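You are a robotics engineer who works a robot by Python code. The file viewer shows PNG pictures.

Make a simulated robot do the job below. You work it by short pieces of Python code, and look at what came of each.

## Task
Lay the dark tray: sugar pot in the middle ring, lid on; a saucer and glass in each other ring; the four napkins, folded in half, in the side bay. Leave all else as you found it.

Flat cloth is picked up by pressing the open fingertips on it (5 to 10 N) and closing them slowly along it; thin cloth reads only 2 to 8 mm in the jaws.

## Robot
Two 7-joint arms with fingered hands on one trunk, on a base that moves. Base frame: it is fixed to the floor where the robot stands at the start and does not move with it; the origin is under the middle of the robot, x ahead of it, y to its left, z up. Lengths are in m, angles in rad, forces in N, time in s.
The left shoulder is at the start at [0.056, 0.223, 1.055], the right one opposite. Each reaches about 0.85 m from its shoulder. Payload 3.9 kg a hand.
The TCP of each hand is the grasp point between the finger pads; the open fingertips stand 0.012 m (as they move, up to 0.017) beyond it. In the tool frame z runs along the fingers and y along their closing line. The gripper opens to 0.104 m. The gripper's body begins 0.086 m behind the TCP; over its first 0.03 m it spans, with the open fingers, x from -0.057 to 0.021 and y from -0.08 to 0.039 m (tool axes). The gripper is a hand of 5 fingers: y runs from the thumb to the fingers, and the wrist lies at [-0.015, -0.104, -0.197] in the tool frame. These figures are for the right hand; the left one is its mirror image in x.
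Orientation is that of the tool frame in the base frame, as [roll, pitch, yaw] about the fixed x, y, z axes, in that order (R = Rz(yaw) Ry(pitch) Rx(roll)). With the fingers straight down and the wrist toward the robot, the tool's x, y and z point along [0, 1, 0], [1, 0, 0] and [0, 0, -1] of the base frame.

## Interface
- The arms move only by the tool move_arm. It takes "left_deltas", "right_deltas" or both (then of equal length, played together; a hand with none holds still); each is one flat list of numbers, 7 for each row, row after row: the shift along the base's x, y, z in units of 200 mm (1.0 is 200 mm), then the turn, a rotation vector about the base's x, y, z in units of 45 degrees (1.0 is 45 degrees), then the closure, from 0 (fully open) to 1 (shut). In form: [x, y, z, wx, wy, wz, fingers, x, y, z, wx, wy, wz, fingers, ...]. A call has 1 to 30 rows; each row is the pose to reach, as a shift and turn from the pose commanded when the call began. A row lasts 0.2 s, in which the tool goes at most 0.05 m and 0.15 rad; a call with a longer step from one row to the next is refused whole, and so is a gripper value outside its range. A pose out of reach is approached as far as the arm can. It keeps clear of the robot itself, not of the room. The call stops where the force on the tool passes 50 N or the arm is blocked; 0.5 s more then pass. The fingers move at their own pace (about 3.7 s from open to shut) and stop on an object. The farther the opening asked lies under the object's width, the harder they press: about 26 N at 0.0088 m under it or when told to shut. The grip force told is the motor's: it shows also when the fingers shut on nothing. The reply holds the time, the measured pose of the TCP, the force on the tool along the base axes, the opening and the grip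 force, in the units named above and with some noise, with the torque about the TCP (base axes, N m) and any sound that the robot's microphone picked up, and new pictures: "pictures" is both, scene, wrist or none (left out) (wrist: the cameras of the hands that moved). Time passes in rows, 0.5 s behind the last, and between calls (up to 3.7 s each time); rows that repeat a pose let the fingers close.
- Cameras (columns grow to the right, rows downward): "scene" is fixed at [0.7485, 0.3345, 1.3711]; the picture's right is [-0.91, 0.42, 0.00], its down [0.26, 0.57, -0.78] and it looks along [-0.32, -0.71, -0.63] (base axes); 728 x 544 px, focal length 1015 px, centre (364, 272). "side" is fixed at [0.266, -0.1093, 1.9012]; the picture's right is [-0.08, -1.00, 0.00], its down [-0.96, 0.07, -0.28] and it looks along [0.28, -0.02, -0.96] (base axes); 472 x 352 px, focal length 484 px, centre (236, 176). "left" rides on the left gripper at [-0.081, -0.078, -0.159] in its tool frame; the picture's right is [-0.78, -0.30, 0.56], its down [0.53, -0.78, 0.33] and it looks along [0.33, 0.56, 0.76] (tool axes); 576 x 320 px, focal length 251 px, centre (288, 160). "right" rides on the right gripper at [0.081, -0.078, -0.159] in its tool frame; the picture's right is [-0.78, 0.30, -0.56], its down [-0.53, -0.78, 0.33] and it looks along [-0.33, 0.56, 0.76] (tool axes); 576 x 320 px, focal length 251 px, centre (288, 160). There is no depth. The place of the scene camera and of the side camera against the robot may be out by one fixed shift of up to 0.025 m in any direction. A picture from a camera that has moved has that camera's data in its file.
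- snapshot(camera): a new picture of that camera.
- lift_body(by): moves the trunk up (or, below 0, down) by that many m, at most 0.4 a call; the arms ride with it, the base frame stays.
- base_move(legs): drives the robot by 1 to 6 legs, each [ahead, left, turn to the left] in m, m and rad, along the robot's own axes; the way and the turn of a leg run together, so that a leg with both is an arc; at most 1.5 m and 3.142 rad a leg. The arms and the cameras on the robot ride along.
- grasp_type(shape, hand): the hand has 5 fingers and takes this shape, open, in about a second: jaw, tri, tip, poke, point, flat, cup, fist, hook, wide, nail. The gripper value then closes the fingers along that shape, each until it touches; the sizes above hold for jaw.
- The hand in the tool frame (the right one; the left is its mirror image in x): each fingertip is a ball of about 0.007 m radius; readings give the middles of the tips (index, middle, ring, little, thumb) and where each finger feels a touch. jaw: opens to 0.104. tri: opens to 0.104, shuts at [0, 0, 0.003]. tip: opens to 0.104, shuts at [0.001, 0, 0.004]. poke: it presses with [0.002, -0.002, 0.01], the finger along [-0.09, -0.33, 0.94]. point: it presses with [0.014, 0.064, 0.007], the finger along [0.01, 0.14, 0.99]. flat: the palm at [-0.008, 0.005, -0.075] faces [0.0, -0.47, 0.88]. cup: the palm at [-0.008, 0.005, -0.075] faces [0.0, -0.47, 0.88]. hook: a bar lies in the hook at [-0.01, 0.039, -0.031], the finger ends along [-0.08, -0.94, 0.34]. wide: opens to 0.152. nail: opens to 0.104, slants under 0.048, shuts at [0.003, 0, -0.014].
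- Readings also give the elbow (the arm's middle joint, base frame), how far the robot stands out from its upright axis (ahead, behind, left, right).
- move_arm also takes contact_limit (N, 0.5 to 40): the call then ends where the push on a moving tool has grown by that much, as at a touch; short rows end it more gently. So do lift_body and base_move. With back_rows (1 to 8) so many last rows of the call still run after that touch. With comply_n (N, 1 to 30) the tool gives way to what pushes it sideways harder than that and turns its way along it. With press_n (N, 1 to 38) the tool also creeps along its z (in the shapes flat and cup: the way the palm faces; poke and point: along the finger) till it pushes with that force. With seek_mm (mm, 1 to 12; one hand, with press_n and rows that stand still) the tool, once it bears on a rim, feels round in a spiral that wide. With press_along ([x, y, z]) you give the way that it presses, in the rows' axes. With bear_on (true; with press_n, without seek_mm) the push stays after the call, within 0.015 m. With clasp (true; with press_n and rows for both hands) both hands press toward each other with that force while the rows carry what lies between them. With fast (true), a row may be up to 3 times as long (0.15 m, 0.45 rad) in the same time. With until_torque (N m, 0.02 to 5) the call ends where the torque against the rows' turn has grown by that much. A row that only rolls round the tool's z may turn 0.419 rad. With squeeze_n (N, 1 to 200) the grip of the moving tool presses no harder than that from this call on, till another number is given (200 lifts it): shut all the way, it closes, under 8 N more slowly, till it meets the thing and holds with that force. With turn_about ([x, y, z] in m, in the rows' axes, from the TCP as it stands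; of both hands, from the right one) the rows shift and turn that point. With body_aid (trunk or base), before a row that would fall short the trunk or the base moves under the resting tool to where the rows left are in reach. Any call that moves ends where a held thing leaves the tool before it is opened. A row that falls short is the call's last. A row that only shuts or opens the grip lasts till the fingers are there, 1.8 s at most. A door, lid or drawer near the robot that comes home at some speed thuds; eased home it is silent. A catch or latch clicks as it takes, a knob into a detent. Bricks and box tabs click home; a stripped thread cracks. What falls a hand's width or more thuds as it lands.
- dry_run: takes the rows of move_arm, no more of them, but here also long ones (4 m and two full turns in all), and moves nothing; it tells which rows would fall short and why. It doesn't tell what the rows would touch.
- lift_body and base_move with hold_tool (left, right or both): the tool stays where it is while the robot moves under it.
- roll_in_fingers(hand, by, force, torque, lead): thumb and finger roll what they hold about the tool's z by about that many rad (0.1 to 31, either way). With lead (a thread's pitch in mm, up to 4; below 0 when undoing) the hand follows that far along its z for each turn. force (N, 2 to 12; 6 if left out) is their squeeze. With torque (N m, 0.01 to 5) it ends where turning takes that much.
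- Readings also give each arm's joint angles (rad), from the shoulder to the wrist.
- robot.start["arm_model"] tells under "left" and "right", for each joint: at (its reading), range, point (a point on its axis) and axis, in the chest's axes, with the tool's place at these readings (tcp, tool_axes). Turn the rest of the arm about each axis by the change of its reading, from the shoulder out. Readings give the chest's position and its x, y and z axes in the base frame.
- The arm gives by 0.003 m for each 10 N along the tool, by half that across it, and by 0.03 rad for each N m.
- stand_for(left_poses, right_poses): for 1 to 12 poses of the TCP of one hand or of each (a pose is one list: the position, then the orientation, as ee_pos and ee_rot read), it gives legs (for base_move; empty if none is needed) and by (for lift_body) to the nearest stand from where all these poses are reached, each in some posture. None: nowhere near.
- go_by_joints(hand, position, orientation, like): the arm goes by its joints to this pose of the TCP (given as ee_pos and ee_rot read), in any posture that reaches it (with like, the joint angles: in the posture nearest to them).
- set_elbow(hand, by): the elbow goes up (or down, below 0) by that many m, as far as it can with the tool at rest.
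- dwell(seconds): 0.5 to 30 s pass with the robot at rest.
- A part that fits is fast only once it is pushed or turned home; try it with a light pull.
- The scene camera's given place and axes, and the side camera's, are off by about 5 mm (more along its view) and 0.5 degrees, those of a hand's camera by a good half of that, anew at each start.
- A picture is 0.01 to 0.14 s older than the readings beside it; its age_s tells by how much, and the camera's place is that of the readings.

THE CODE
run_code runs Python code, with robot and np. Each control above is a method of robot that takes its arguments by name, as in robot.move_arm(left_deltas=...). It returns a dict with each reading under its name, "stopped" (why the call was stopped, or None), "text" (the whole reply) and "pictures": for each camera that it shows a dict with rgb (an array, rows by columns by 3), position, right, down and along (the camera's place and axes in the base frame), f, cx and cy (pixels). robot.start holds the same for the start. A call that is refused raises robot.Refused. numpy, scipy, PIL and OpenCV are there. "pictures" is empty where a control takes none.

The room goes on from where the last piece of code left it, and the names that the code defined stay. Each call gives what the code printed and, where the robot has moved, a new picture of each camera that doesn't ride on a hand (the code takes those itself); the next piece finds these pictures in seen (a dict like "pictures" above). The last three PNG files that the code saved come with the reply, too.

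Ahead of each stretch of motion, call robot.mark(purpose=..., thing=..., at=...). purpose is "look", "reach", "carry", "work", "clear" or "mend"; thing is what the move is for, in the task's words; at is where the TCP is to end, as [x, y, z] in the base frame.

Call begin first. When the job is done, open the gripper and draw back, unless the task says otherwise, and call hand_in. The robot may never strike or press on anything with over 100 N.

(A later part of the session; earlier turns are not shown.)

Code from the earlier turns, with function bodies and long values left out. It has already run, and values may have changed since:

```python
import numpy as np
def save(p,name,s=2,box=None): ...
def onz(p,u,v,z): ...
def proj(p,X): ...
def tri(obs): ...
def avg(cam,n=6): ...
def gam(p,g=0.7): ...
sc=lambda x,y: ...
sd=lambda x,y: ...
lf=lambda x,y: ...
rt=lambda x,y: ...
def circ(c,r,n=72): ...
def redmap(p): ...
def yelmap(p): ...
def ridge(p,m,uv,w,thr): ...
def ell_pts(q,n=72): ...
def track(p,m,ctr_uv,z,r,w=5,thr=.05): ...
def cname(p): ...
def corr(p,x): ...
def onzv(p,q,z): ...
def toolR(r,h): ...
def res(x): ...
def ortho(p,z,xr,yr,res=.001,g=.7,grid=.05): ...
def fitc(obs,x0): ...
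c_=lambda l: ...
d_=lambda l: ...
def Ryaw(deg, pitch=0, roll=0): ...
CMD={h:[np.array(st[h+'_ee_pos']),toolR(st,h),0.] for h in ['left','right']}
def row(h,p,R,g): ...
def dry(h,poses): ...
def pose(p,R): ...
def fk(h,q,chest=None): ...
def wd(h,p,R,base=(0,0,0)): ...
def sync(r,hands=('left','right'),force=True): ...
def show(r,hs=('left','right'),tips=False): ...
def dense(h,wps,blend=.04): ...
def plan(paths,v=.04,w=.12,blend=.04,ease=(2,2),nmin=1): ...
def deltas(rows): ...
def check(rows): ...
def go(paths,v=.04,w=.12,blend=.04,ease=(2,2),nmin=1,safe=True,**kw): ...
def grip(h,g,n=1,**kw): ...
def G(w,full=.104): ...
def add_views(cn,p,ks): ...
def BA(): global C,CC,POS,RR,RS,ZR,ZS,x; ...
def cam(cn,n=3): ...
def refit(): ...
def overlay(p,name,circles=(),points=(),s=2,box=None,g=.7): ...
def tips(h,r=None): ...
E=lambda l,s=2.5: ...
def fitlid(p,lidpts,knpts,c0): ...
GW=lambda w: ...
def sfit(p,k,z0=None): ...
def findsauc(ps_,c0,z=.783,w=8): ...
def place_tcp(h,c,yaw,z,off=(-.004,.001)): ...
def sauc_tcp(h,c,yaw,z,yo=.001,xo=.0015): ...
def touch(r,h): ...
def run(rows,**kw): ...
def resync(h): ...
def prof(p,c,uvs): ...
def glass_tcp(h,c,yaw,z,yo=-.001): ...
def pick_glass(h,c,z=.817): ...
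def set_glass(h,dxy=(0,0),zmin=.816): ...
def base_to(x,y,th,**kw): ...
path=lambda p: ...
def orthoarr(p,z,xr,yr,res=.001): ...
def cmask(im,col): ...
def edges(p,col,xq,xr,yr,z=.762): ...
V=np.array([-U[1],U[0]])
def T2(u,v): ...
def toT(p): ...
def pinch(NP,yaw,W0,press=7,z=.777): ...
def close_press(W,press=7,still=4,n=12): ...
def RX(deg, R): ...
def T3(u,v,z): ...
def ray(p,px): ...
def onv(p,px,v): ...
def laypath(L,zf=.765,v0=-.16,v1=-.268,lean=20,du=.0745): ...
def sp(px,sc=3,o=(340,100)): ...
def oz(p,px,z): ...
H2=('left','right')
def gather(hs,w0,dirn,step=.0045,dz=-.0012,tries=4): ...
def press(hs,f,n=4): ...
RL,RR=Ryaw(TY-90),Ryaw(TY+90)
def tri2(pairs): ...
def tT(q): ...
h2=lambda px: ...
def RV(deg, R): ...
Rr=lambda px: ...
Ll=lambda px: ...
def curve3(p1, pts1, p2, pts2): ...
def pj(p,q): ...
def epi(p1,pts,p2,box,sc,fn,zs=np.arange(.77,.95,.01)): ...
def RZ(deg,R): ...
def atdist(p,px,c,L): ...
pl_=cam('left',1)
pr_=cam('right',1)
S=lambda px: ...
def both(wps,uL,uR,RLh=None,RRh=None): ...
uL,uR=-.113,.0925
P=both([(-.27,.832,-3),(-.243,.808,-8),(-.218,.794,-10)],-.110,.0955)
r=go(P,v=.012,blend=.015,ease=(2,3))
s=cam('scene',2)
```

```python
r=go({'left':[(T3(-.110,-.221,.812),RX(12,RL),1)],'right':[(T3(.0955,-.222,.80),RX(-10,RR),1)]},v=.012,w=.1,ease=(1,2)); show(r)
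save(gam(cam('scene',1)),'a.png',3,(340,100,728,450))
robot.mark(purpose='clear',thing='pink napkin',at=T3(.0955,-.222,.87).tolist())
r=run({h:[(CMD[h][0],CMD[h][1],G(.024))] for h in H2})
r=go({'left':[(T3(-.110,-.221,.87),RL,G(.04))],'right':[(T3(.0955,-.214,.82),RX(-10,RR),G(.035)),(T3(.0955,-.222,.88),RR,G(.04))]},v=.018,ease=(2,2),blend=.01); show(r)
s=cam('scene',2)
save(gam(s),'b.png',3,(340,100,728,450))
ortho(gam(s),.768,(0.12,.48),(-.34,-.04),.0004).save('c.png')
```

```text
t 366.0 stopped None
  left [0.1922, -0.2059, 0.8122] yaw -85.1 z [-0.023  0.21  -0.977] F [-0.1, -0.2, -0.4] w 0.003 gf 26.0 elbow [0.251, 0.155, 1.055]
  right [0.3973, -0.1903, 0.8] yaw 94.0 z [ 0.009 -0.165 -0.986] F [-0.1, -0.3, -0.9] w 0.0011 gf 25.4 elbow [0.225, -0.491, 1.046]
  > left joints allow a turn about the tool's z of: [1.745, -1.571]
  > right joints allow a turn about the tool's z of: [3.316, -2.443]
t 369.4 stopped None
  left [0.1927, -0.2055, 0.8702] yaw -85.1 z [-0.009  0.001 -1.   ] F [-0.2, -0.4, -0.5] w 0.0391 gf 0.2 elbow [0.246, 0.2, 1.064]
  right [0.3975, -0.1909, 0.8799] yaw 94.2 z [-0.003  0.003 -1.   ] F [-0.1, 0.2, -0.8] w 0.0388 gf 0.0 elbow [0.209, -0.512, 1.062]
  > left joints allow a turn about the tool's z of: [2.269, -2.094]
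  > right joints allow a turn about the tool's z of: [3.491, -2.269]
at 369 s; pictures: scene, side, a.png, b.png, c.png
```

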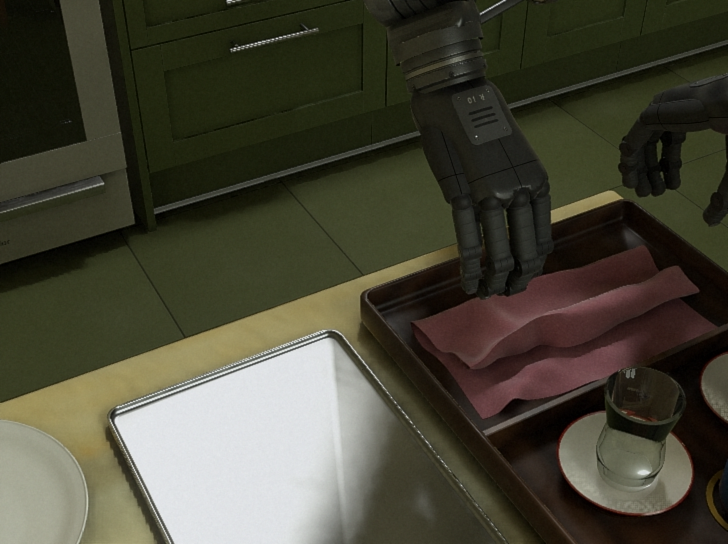

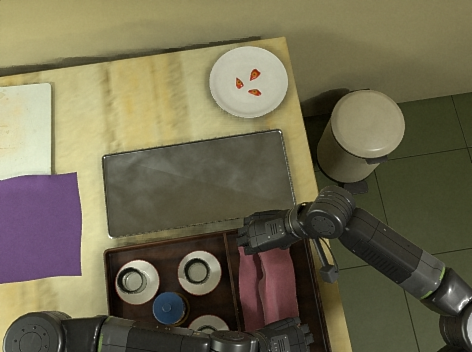

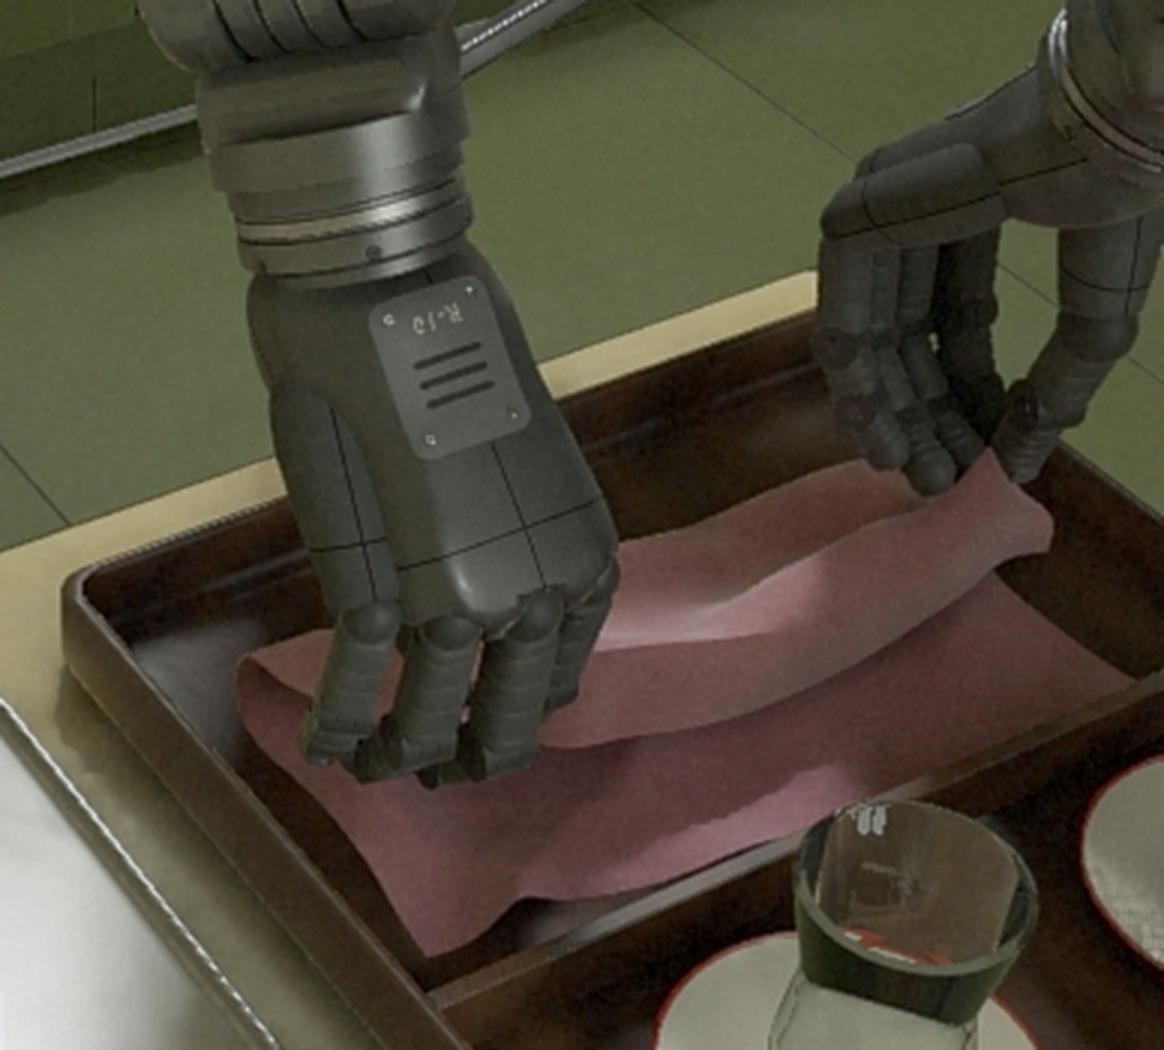

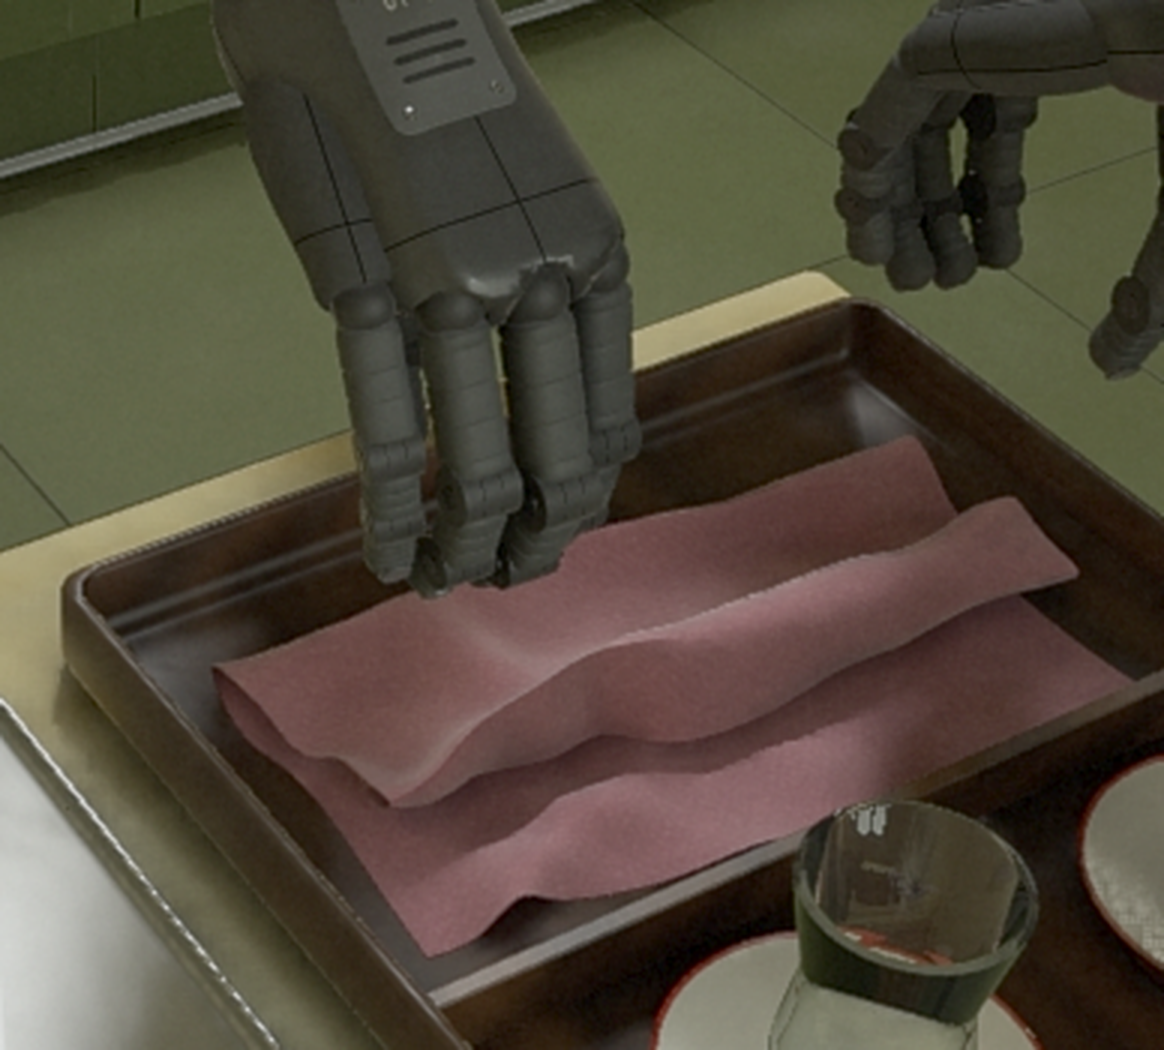

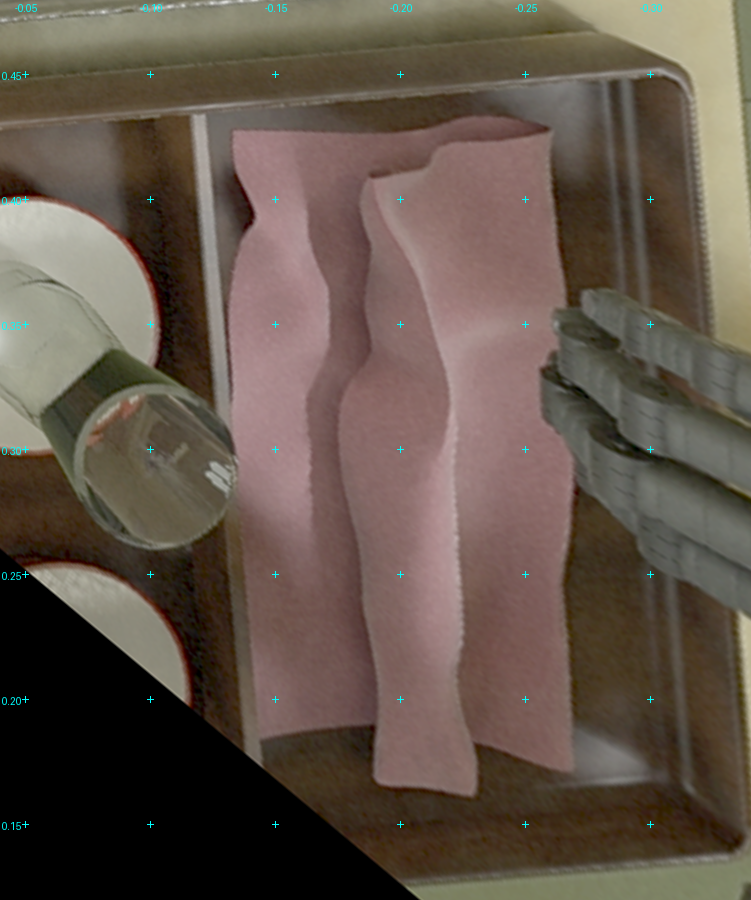

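```python
s=cam('scene',3); pl_=cam('left',3); pr_=cam('right',3)
save(gam(s),'a.png',6,(400,290,590,430))
save(gam(pl_),'b.png',3,(200,110,440,320))
save(gam(pr_),'c.png',3,(0,50,330,300))
```

```text
at 369 s; pictures: a.png, b.png, c.png
```

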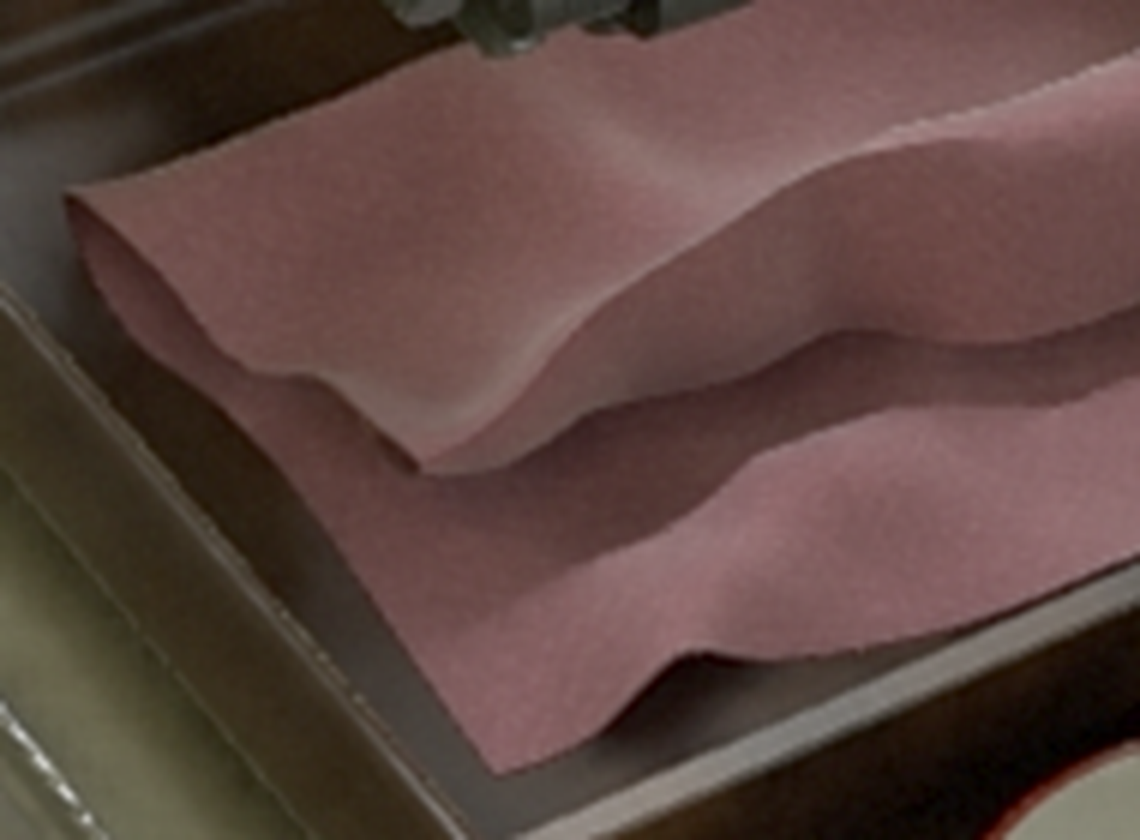

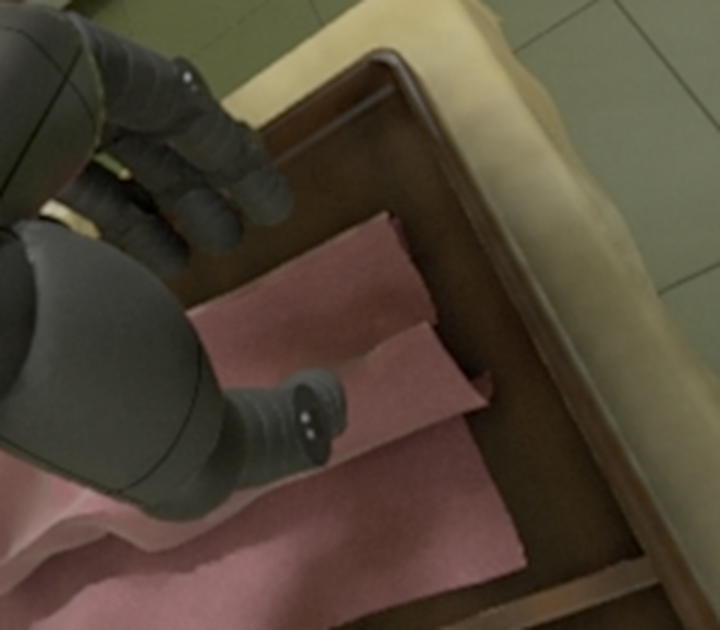

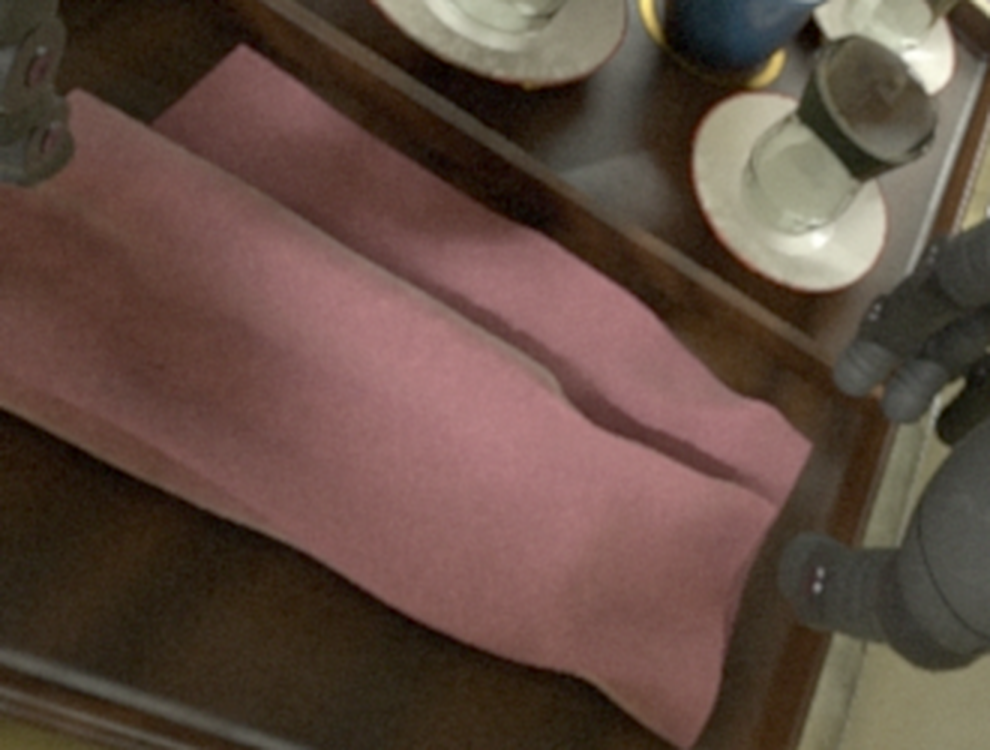

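```python
S3=lambda px:sp(px,3,(340,100)); S6=lambda px:sp(px,6,(400,290)); L3=lambda px:sp(px,3,(200,110)); R3=lambda px:sp(px,3,(0,50))
for n,prs in (('near roll',[(s,S3((1078,573))),(pl_,L3((487,405))),(pr_,R3((75,90)))]),('near crest',[(s,S3((1012,498))),(pl_,L3((428,323)))]),('near fold',[(s,S3((912,436))),(pl_,L3((388,212)))]),
   ('far roll',[(s,S6((420,470))),(pr_,R3((775,515)))]),('far fold',[(s,S6((66,193))),(pr_,R3((688,748)))]),('C',[(s,S6((495,775))),(pr_,R3((812,445)))]),('D',[(pl_,L3((525,566))),(pr_,R3((243,45)))]),('curl',[(s,S3((1078,573))),(pl_,L3((490,372)))])):
    q,e=tri2(prs); print(n,tT(q),e)
print('crest'); curve3(s,[S6(x) for x in ((500,420),(600,305),(720,225),(850,150),(1000,105))],pr_,[R3(x) for x in ((775,515),(700,470),(600,425),(560,385),(450,315),(300,215),(150,125))])
print('lower edge'); [print(tT(oz(s,S6(x),.769))) for x in ((520,465),(590,415),(750,375),(850,330),(980,342),(1130,305))]
[print(tT(oz(s,S3(x),.769))) for x in ((800,690),(900,645),(990,600))]
```

```text
near roll [-0.1241 -0.1957  0.778 ] [0.0004 0.0014 0.0012]
near crest [-0.12   -0.223   0.7891] [0.0004 0.0004]
near fold [-0.1214 -0.2683  0.782 ] [0.0003 0.0003]
far roll [ 0.1166 -0.2086  0.7828] [0.0007 0.0007]
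far fold [ 0.1232 -0.2886  0.7731] [0.0006 0.0006]
C [ 0.1284 -0.1687  0.7657] [0.0004 0.0004]
D [-0.1119 -0.1514  0.7707] [0.0009 0.0009]
curl [-0.1288 -0.2022  0.7731] [0.002 0.002]
crest
[ 0.1022 -0.2093  0.7848] 0.0002 [247. 215.]
[ 0.0848 -0.2125  0.7959] 0.0001 [237. 209.]
[ 0.0634 -0.2149  0.7996] 0.0001 [219. 200.]
[ 0.0401 -0.2167  0.8023] 0.0001 [198. 189.]
[ 0.0178 -0.2125  0.8045] 0.0003 [179. 173.]
lower edge
[ 0.0947 -0.2136  0.769 ]
[ 0.0803 -0.2172  0.769 ]
[ 0.0556 -0.2131  0.769 ]
[ 0.0375 -0.2139  0.769 ]
[ 0.0226 -0.2029  0.769 ]
[-0.0012 -0.1988  0.769 ]
[-0.0241 -0.2021  0.769 ]
[-0.0631 -0.2035  0.769 ]
[-0.1008 -0.2064  0.769 ]
at 369 s; pictures: none, as the robot has not moved
```

```python
resync('left'); resync('right')
pL=T3(-.100,-.214,.7835); pR=T3(.072,-.221,.786)
robot.mark(purpose='mend',thing='pink napkin',at=pR.tolist())
r=go({'left':[(pL+[0,0,.04],RL,G(.05)),(pL,RL,G(.05))],'right':[(pR+[0,0,.04],RR,G(.046)),(pR,RR,G(.046))]},v=.02,blend=.02,ease=(2,3)); show(r)
save(gam(cam('scene',1)),'a.png',3,(340,100,728,450))
n=10
r=run({h:[(CMD[h][0],CMD[h][1],G(max(0,w*(1-(i+1)/n)))) for i in range(n+2)] for h,w in (('left',.05),('right',.046))}); show(r,tips=True)
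save(gam(cam('scene',1)),'b.png',3,(340,100,728,450))
save(gam(cam('left',1)),'c.png',2)
```

```text
t 371.3 stopped None
  left [0.2021, -0.1986, 0.7832] yaw -85.6 z [ 0.007  0.004 -1.   ] F [-0.3, -0.2, -0.1] w 0.049 gf 0.1 elbow [0.242, 0.207, 1.012]
  right [0.3742, -0.1921, 0.7862] yaw 94.7 z [ 0.002 -0.001 -1.   ] F [0.1, 0.1, -0.6] w 0.0452 gf 0.1 elbow [0.1999, -0.521, 1.029]
  > left joints allow a turn about the tool's z of: [2.443, -2.269]
  > right joints allow a turn about the tool's z of: [3.316, -2.443]
t 375.6 stopped None
  left [0.2021, -0.1985, 0.7833] yaw -85.6 z [ 0.007  0.004 -1.   ] F [-0.1, -0.2, 0.0] w 0.0057 gf 26.3 elbow [0.242, 0.207, 1.012]
   tips [[-0.0062, 0.0112, 0.0036], [0.0112, 0.0093, 0.0016], [0.0272, 0.0065, 0.0002], [0.0433, 0.0077, -0.0118], [-0.0006, -0.0012, 0.0009]]
  right [0.3744, -0.192, 0.7865] yaw 94.7 z [ 0.002 -0.001 -1.   ] F [0.1, 0.1, -0.5] w 0.0053 gf 25.5 elbow [0.1999, -0.521, 1.029]
   tips [[0.0081, 0.0104, 0.0036], [-0.011, 0.0072, 0.0019], [-0.0282, 0.0061, 0.0007], [-0.0431, 0.0075, -0.011], [0.0022, 0.0021, -0.0015]]
  > left_mean force: [-0.2, -0.29, -0.07]
  > right_mean force: [0.11, 0.1, -0.62]
  > left joints allow a turn about the tool's z of: [2.443, -2.269]
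  > right joints allow a turn about the tool's z of: [3.316, -2.443]
at 378 s; pictures: scene, side, a.png, b.png, c.png
```

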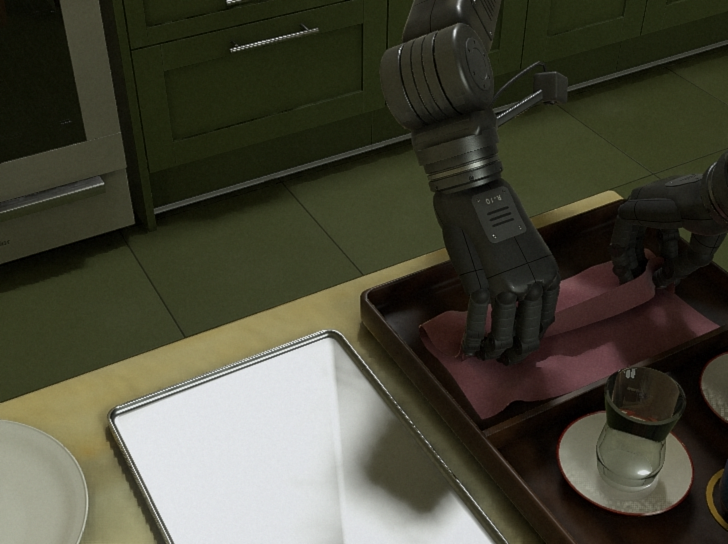

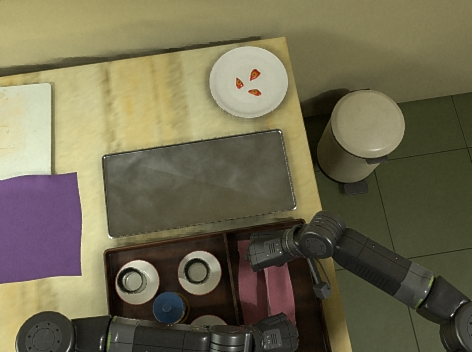

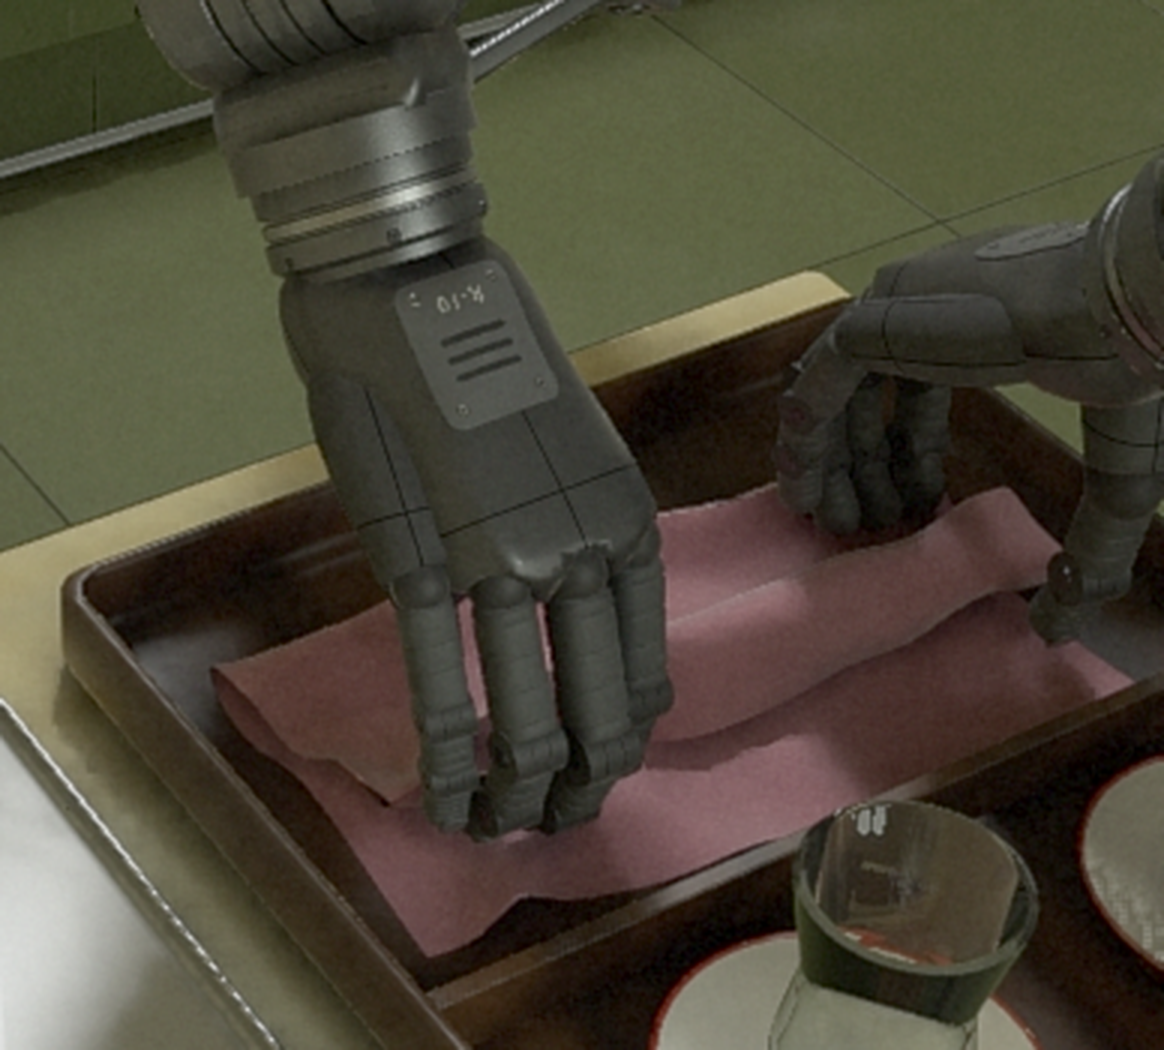

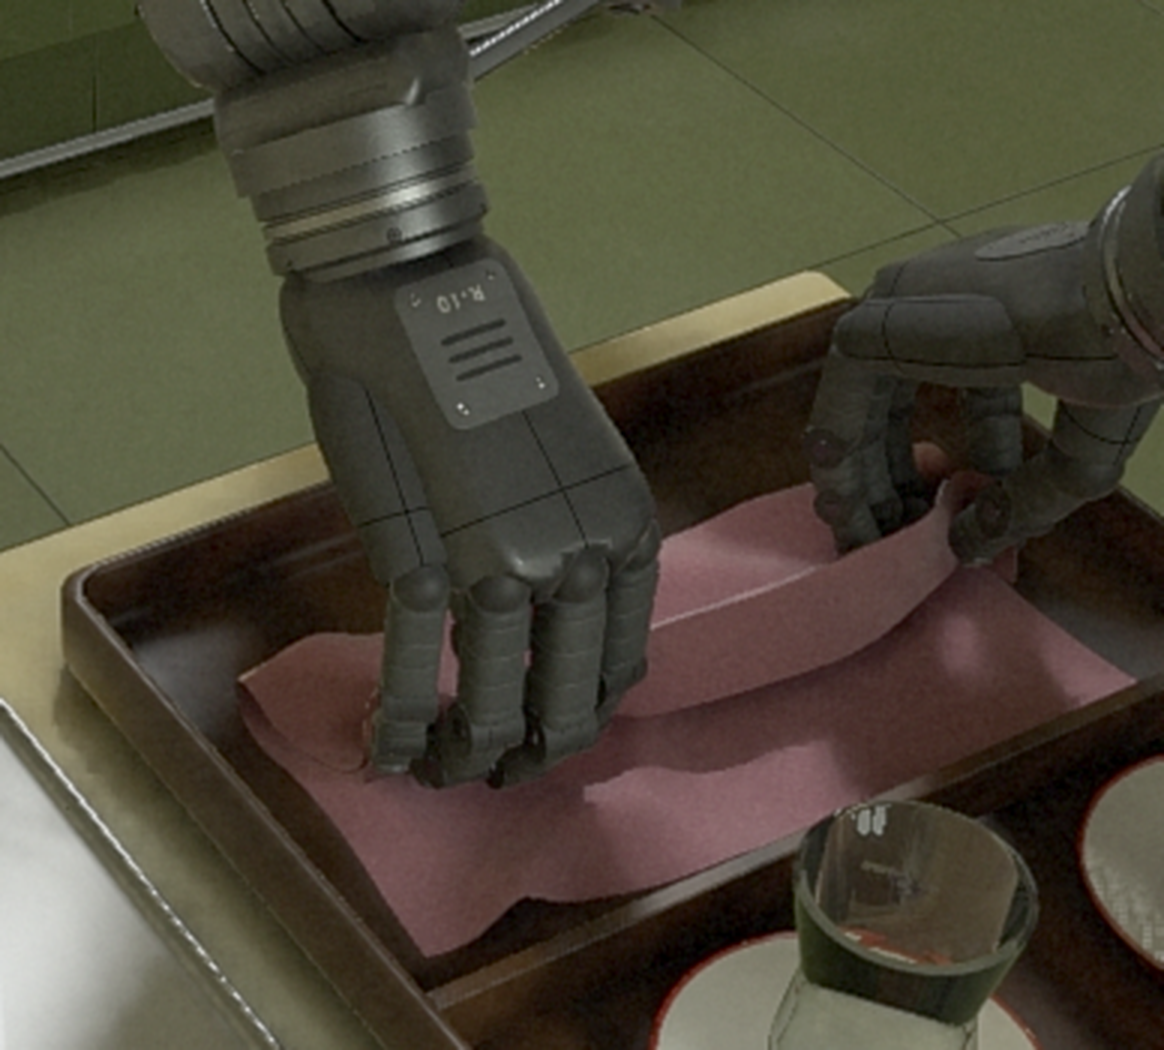

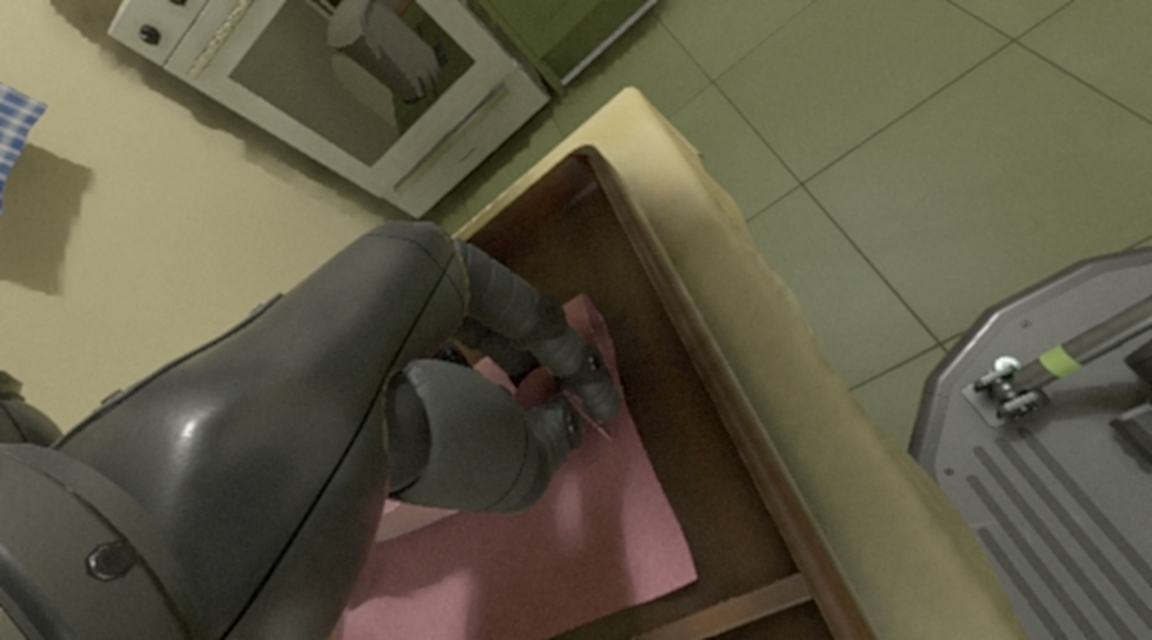

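```python
robot.mark(purpose='mend',thing='pink napkin',at=T3(.078,-.29,.856).tolist())
r=go({'left':[(T3(-.098,-.24,.825),RL,1),(T3(-.096,-.288,.856),RL,1)],'right':[(T3(.074,-.245,.825),RR,1),(T3(.077,-.288,.856),RR,1)]},v=.014,blend=.02,ease=(2,3)); show(r)
s=cam('scene',2); pl_=cam('left',1); pr_=cam('right',1)
save(gam(s),'a.png',3,(340,100,728,450))
save(gam(pl_),'b.png',2)
save(gam(pr_),'c.png',2)
```

```text
t 381.4 stopped None
  left [0.2127, -0.2724, 0.8557] yaw -85.7 z [ 0.007  0.004 -1.   ] F [1.2, -0.1, -0.5] w 0.0015 gf 25.9 elbow [0.251, 0.135, 1.054]
  right [0.3846, -0.2584, 0.8563] yaw 94.7 z [ 0.003 -0.001 -1.   ] F [-1.4, 0.1, -1.0] w 0.0004 gf 26.1 elbow [0.171, -0.551, 1.051]
  > left joints allow a turn about the tool's z of: [1.396, -1.396]
  > right joints allow a turn about the tool's z of: [3.491, -2.269]
at 384 s; pictures: scene, side, a.png, b.png, c.png
```

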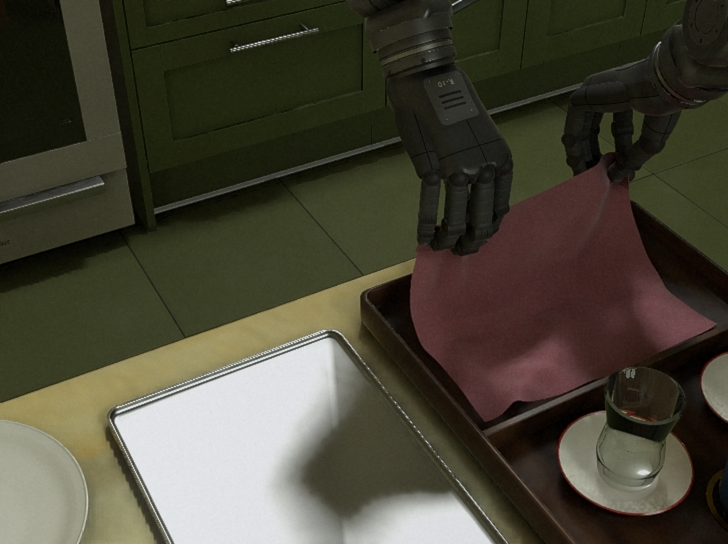

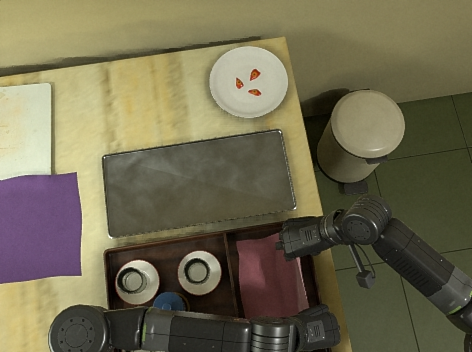

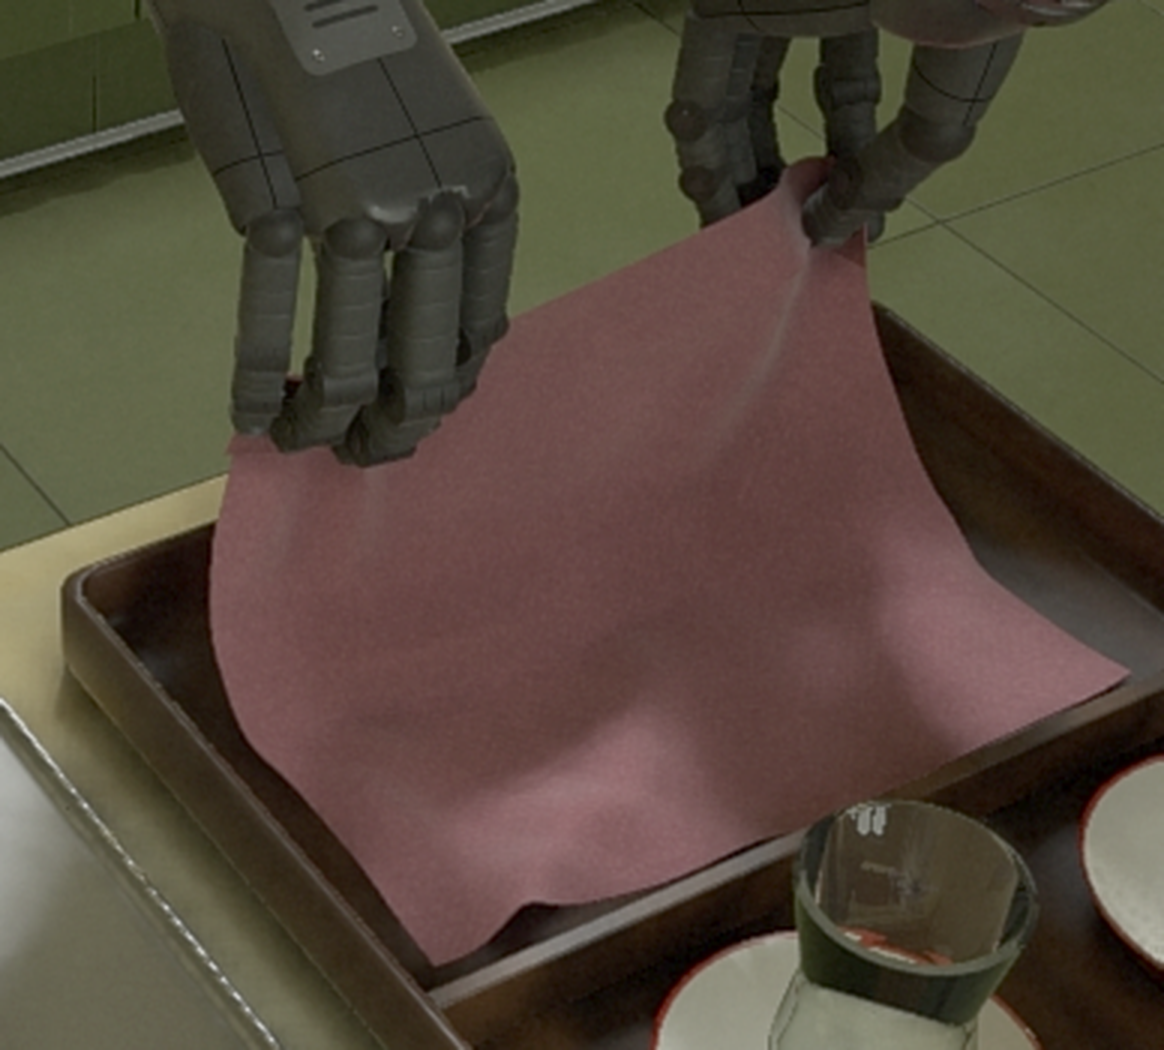

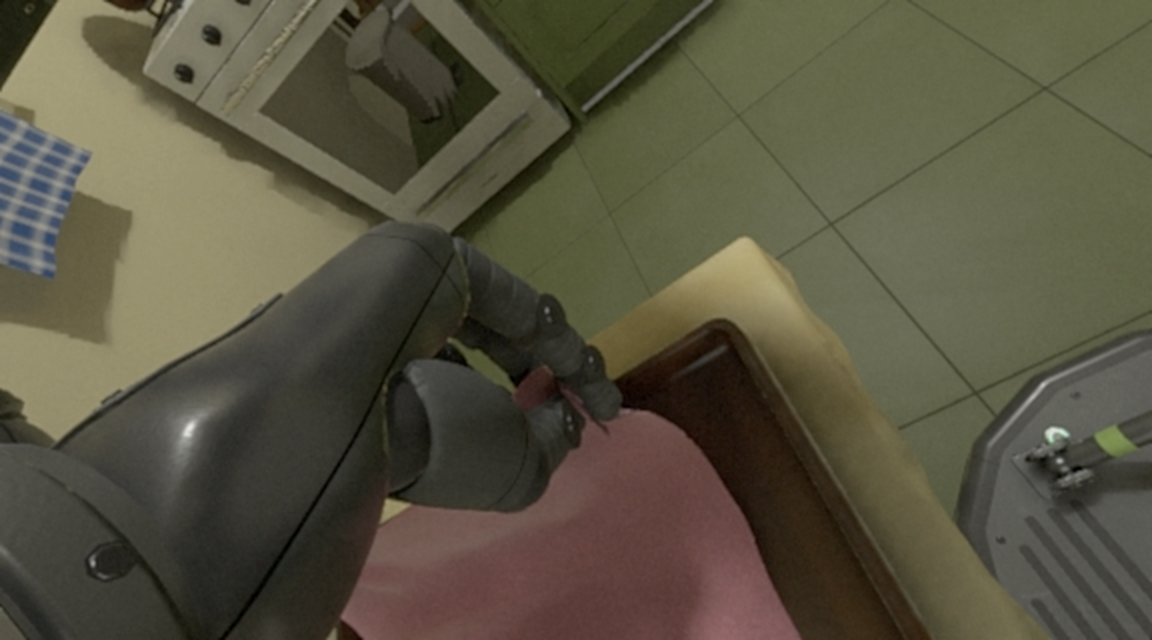

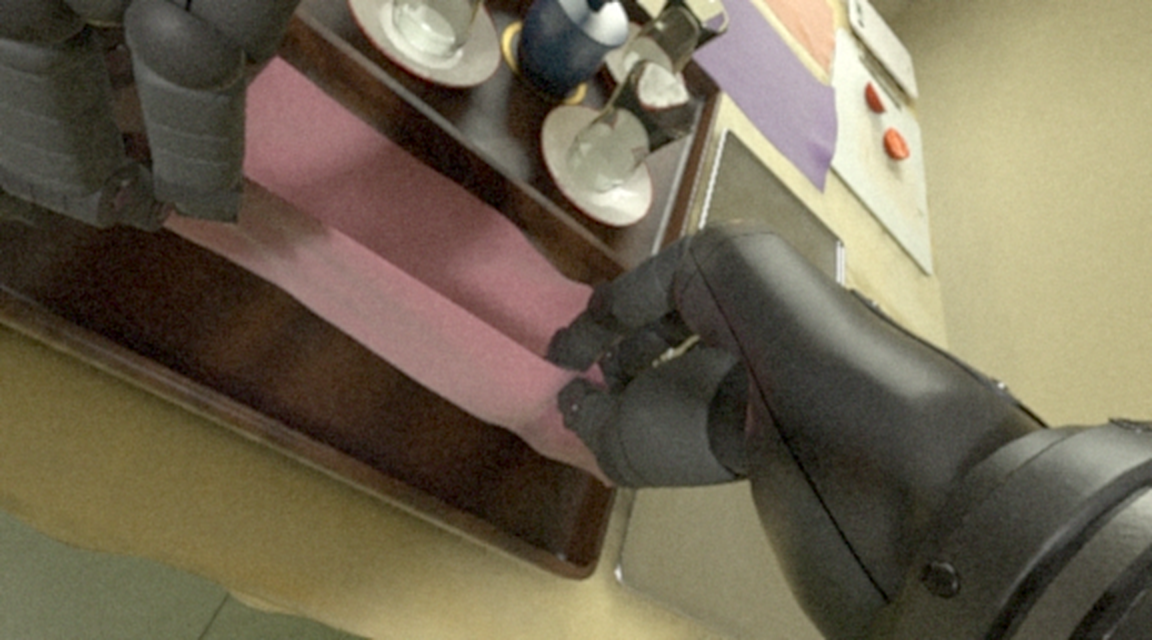

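```python
r=go({'left':[(T3(-.098,-.314,.857),RL,1)],'right':[(T3(.074,-.312,.857),RR,1)]},v=.01,ease=(1,2)); show(r)
s=cam('scene',2)
save(gam(s),'a.png',3,(340,100,728,450))
ortho(gam(s),.767,(0.12,.48),(-.34,-.04),.0004).save('b.png')
save(gam(cam('left',1)),'c.png',2)
```

```text
t 390.2 stopped None
  left [0.2123, -0.2981, 0.8569] yaw -85.6 z [ 0.007  0.004 -1.   ] F [0.8, -0.2, -0.4] w 0.0015 gf 26.1 elbow [0.249, 0.11, 1.054]
  right [0.3838, -0.2822, 0.8571] yaw 94.7 z [ 0.002 -0.001 -1.   ] F [-0.9, 0.0, -1.0] w 0.0004 gf 25.9 elbow [0.159, -0.56, 1.054]
  > left joints allow a turn about the tool's z of: [1.222, -1.222]
  > right joints allow a turn about the tool's z of: [2.094, -2.269]
at 391 s; pictures: scene, side, a.png, b.png, c.png
```

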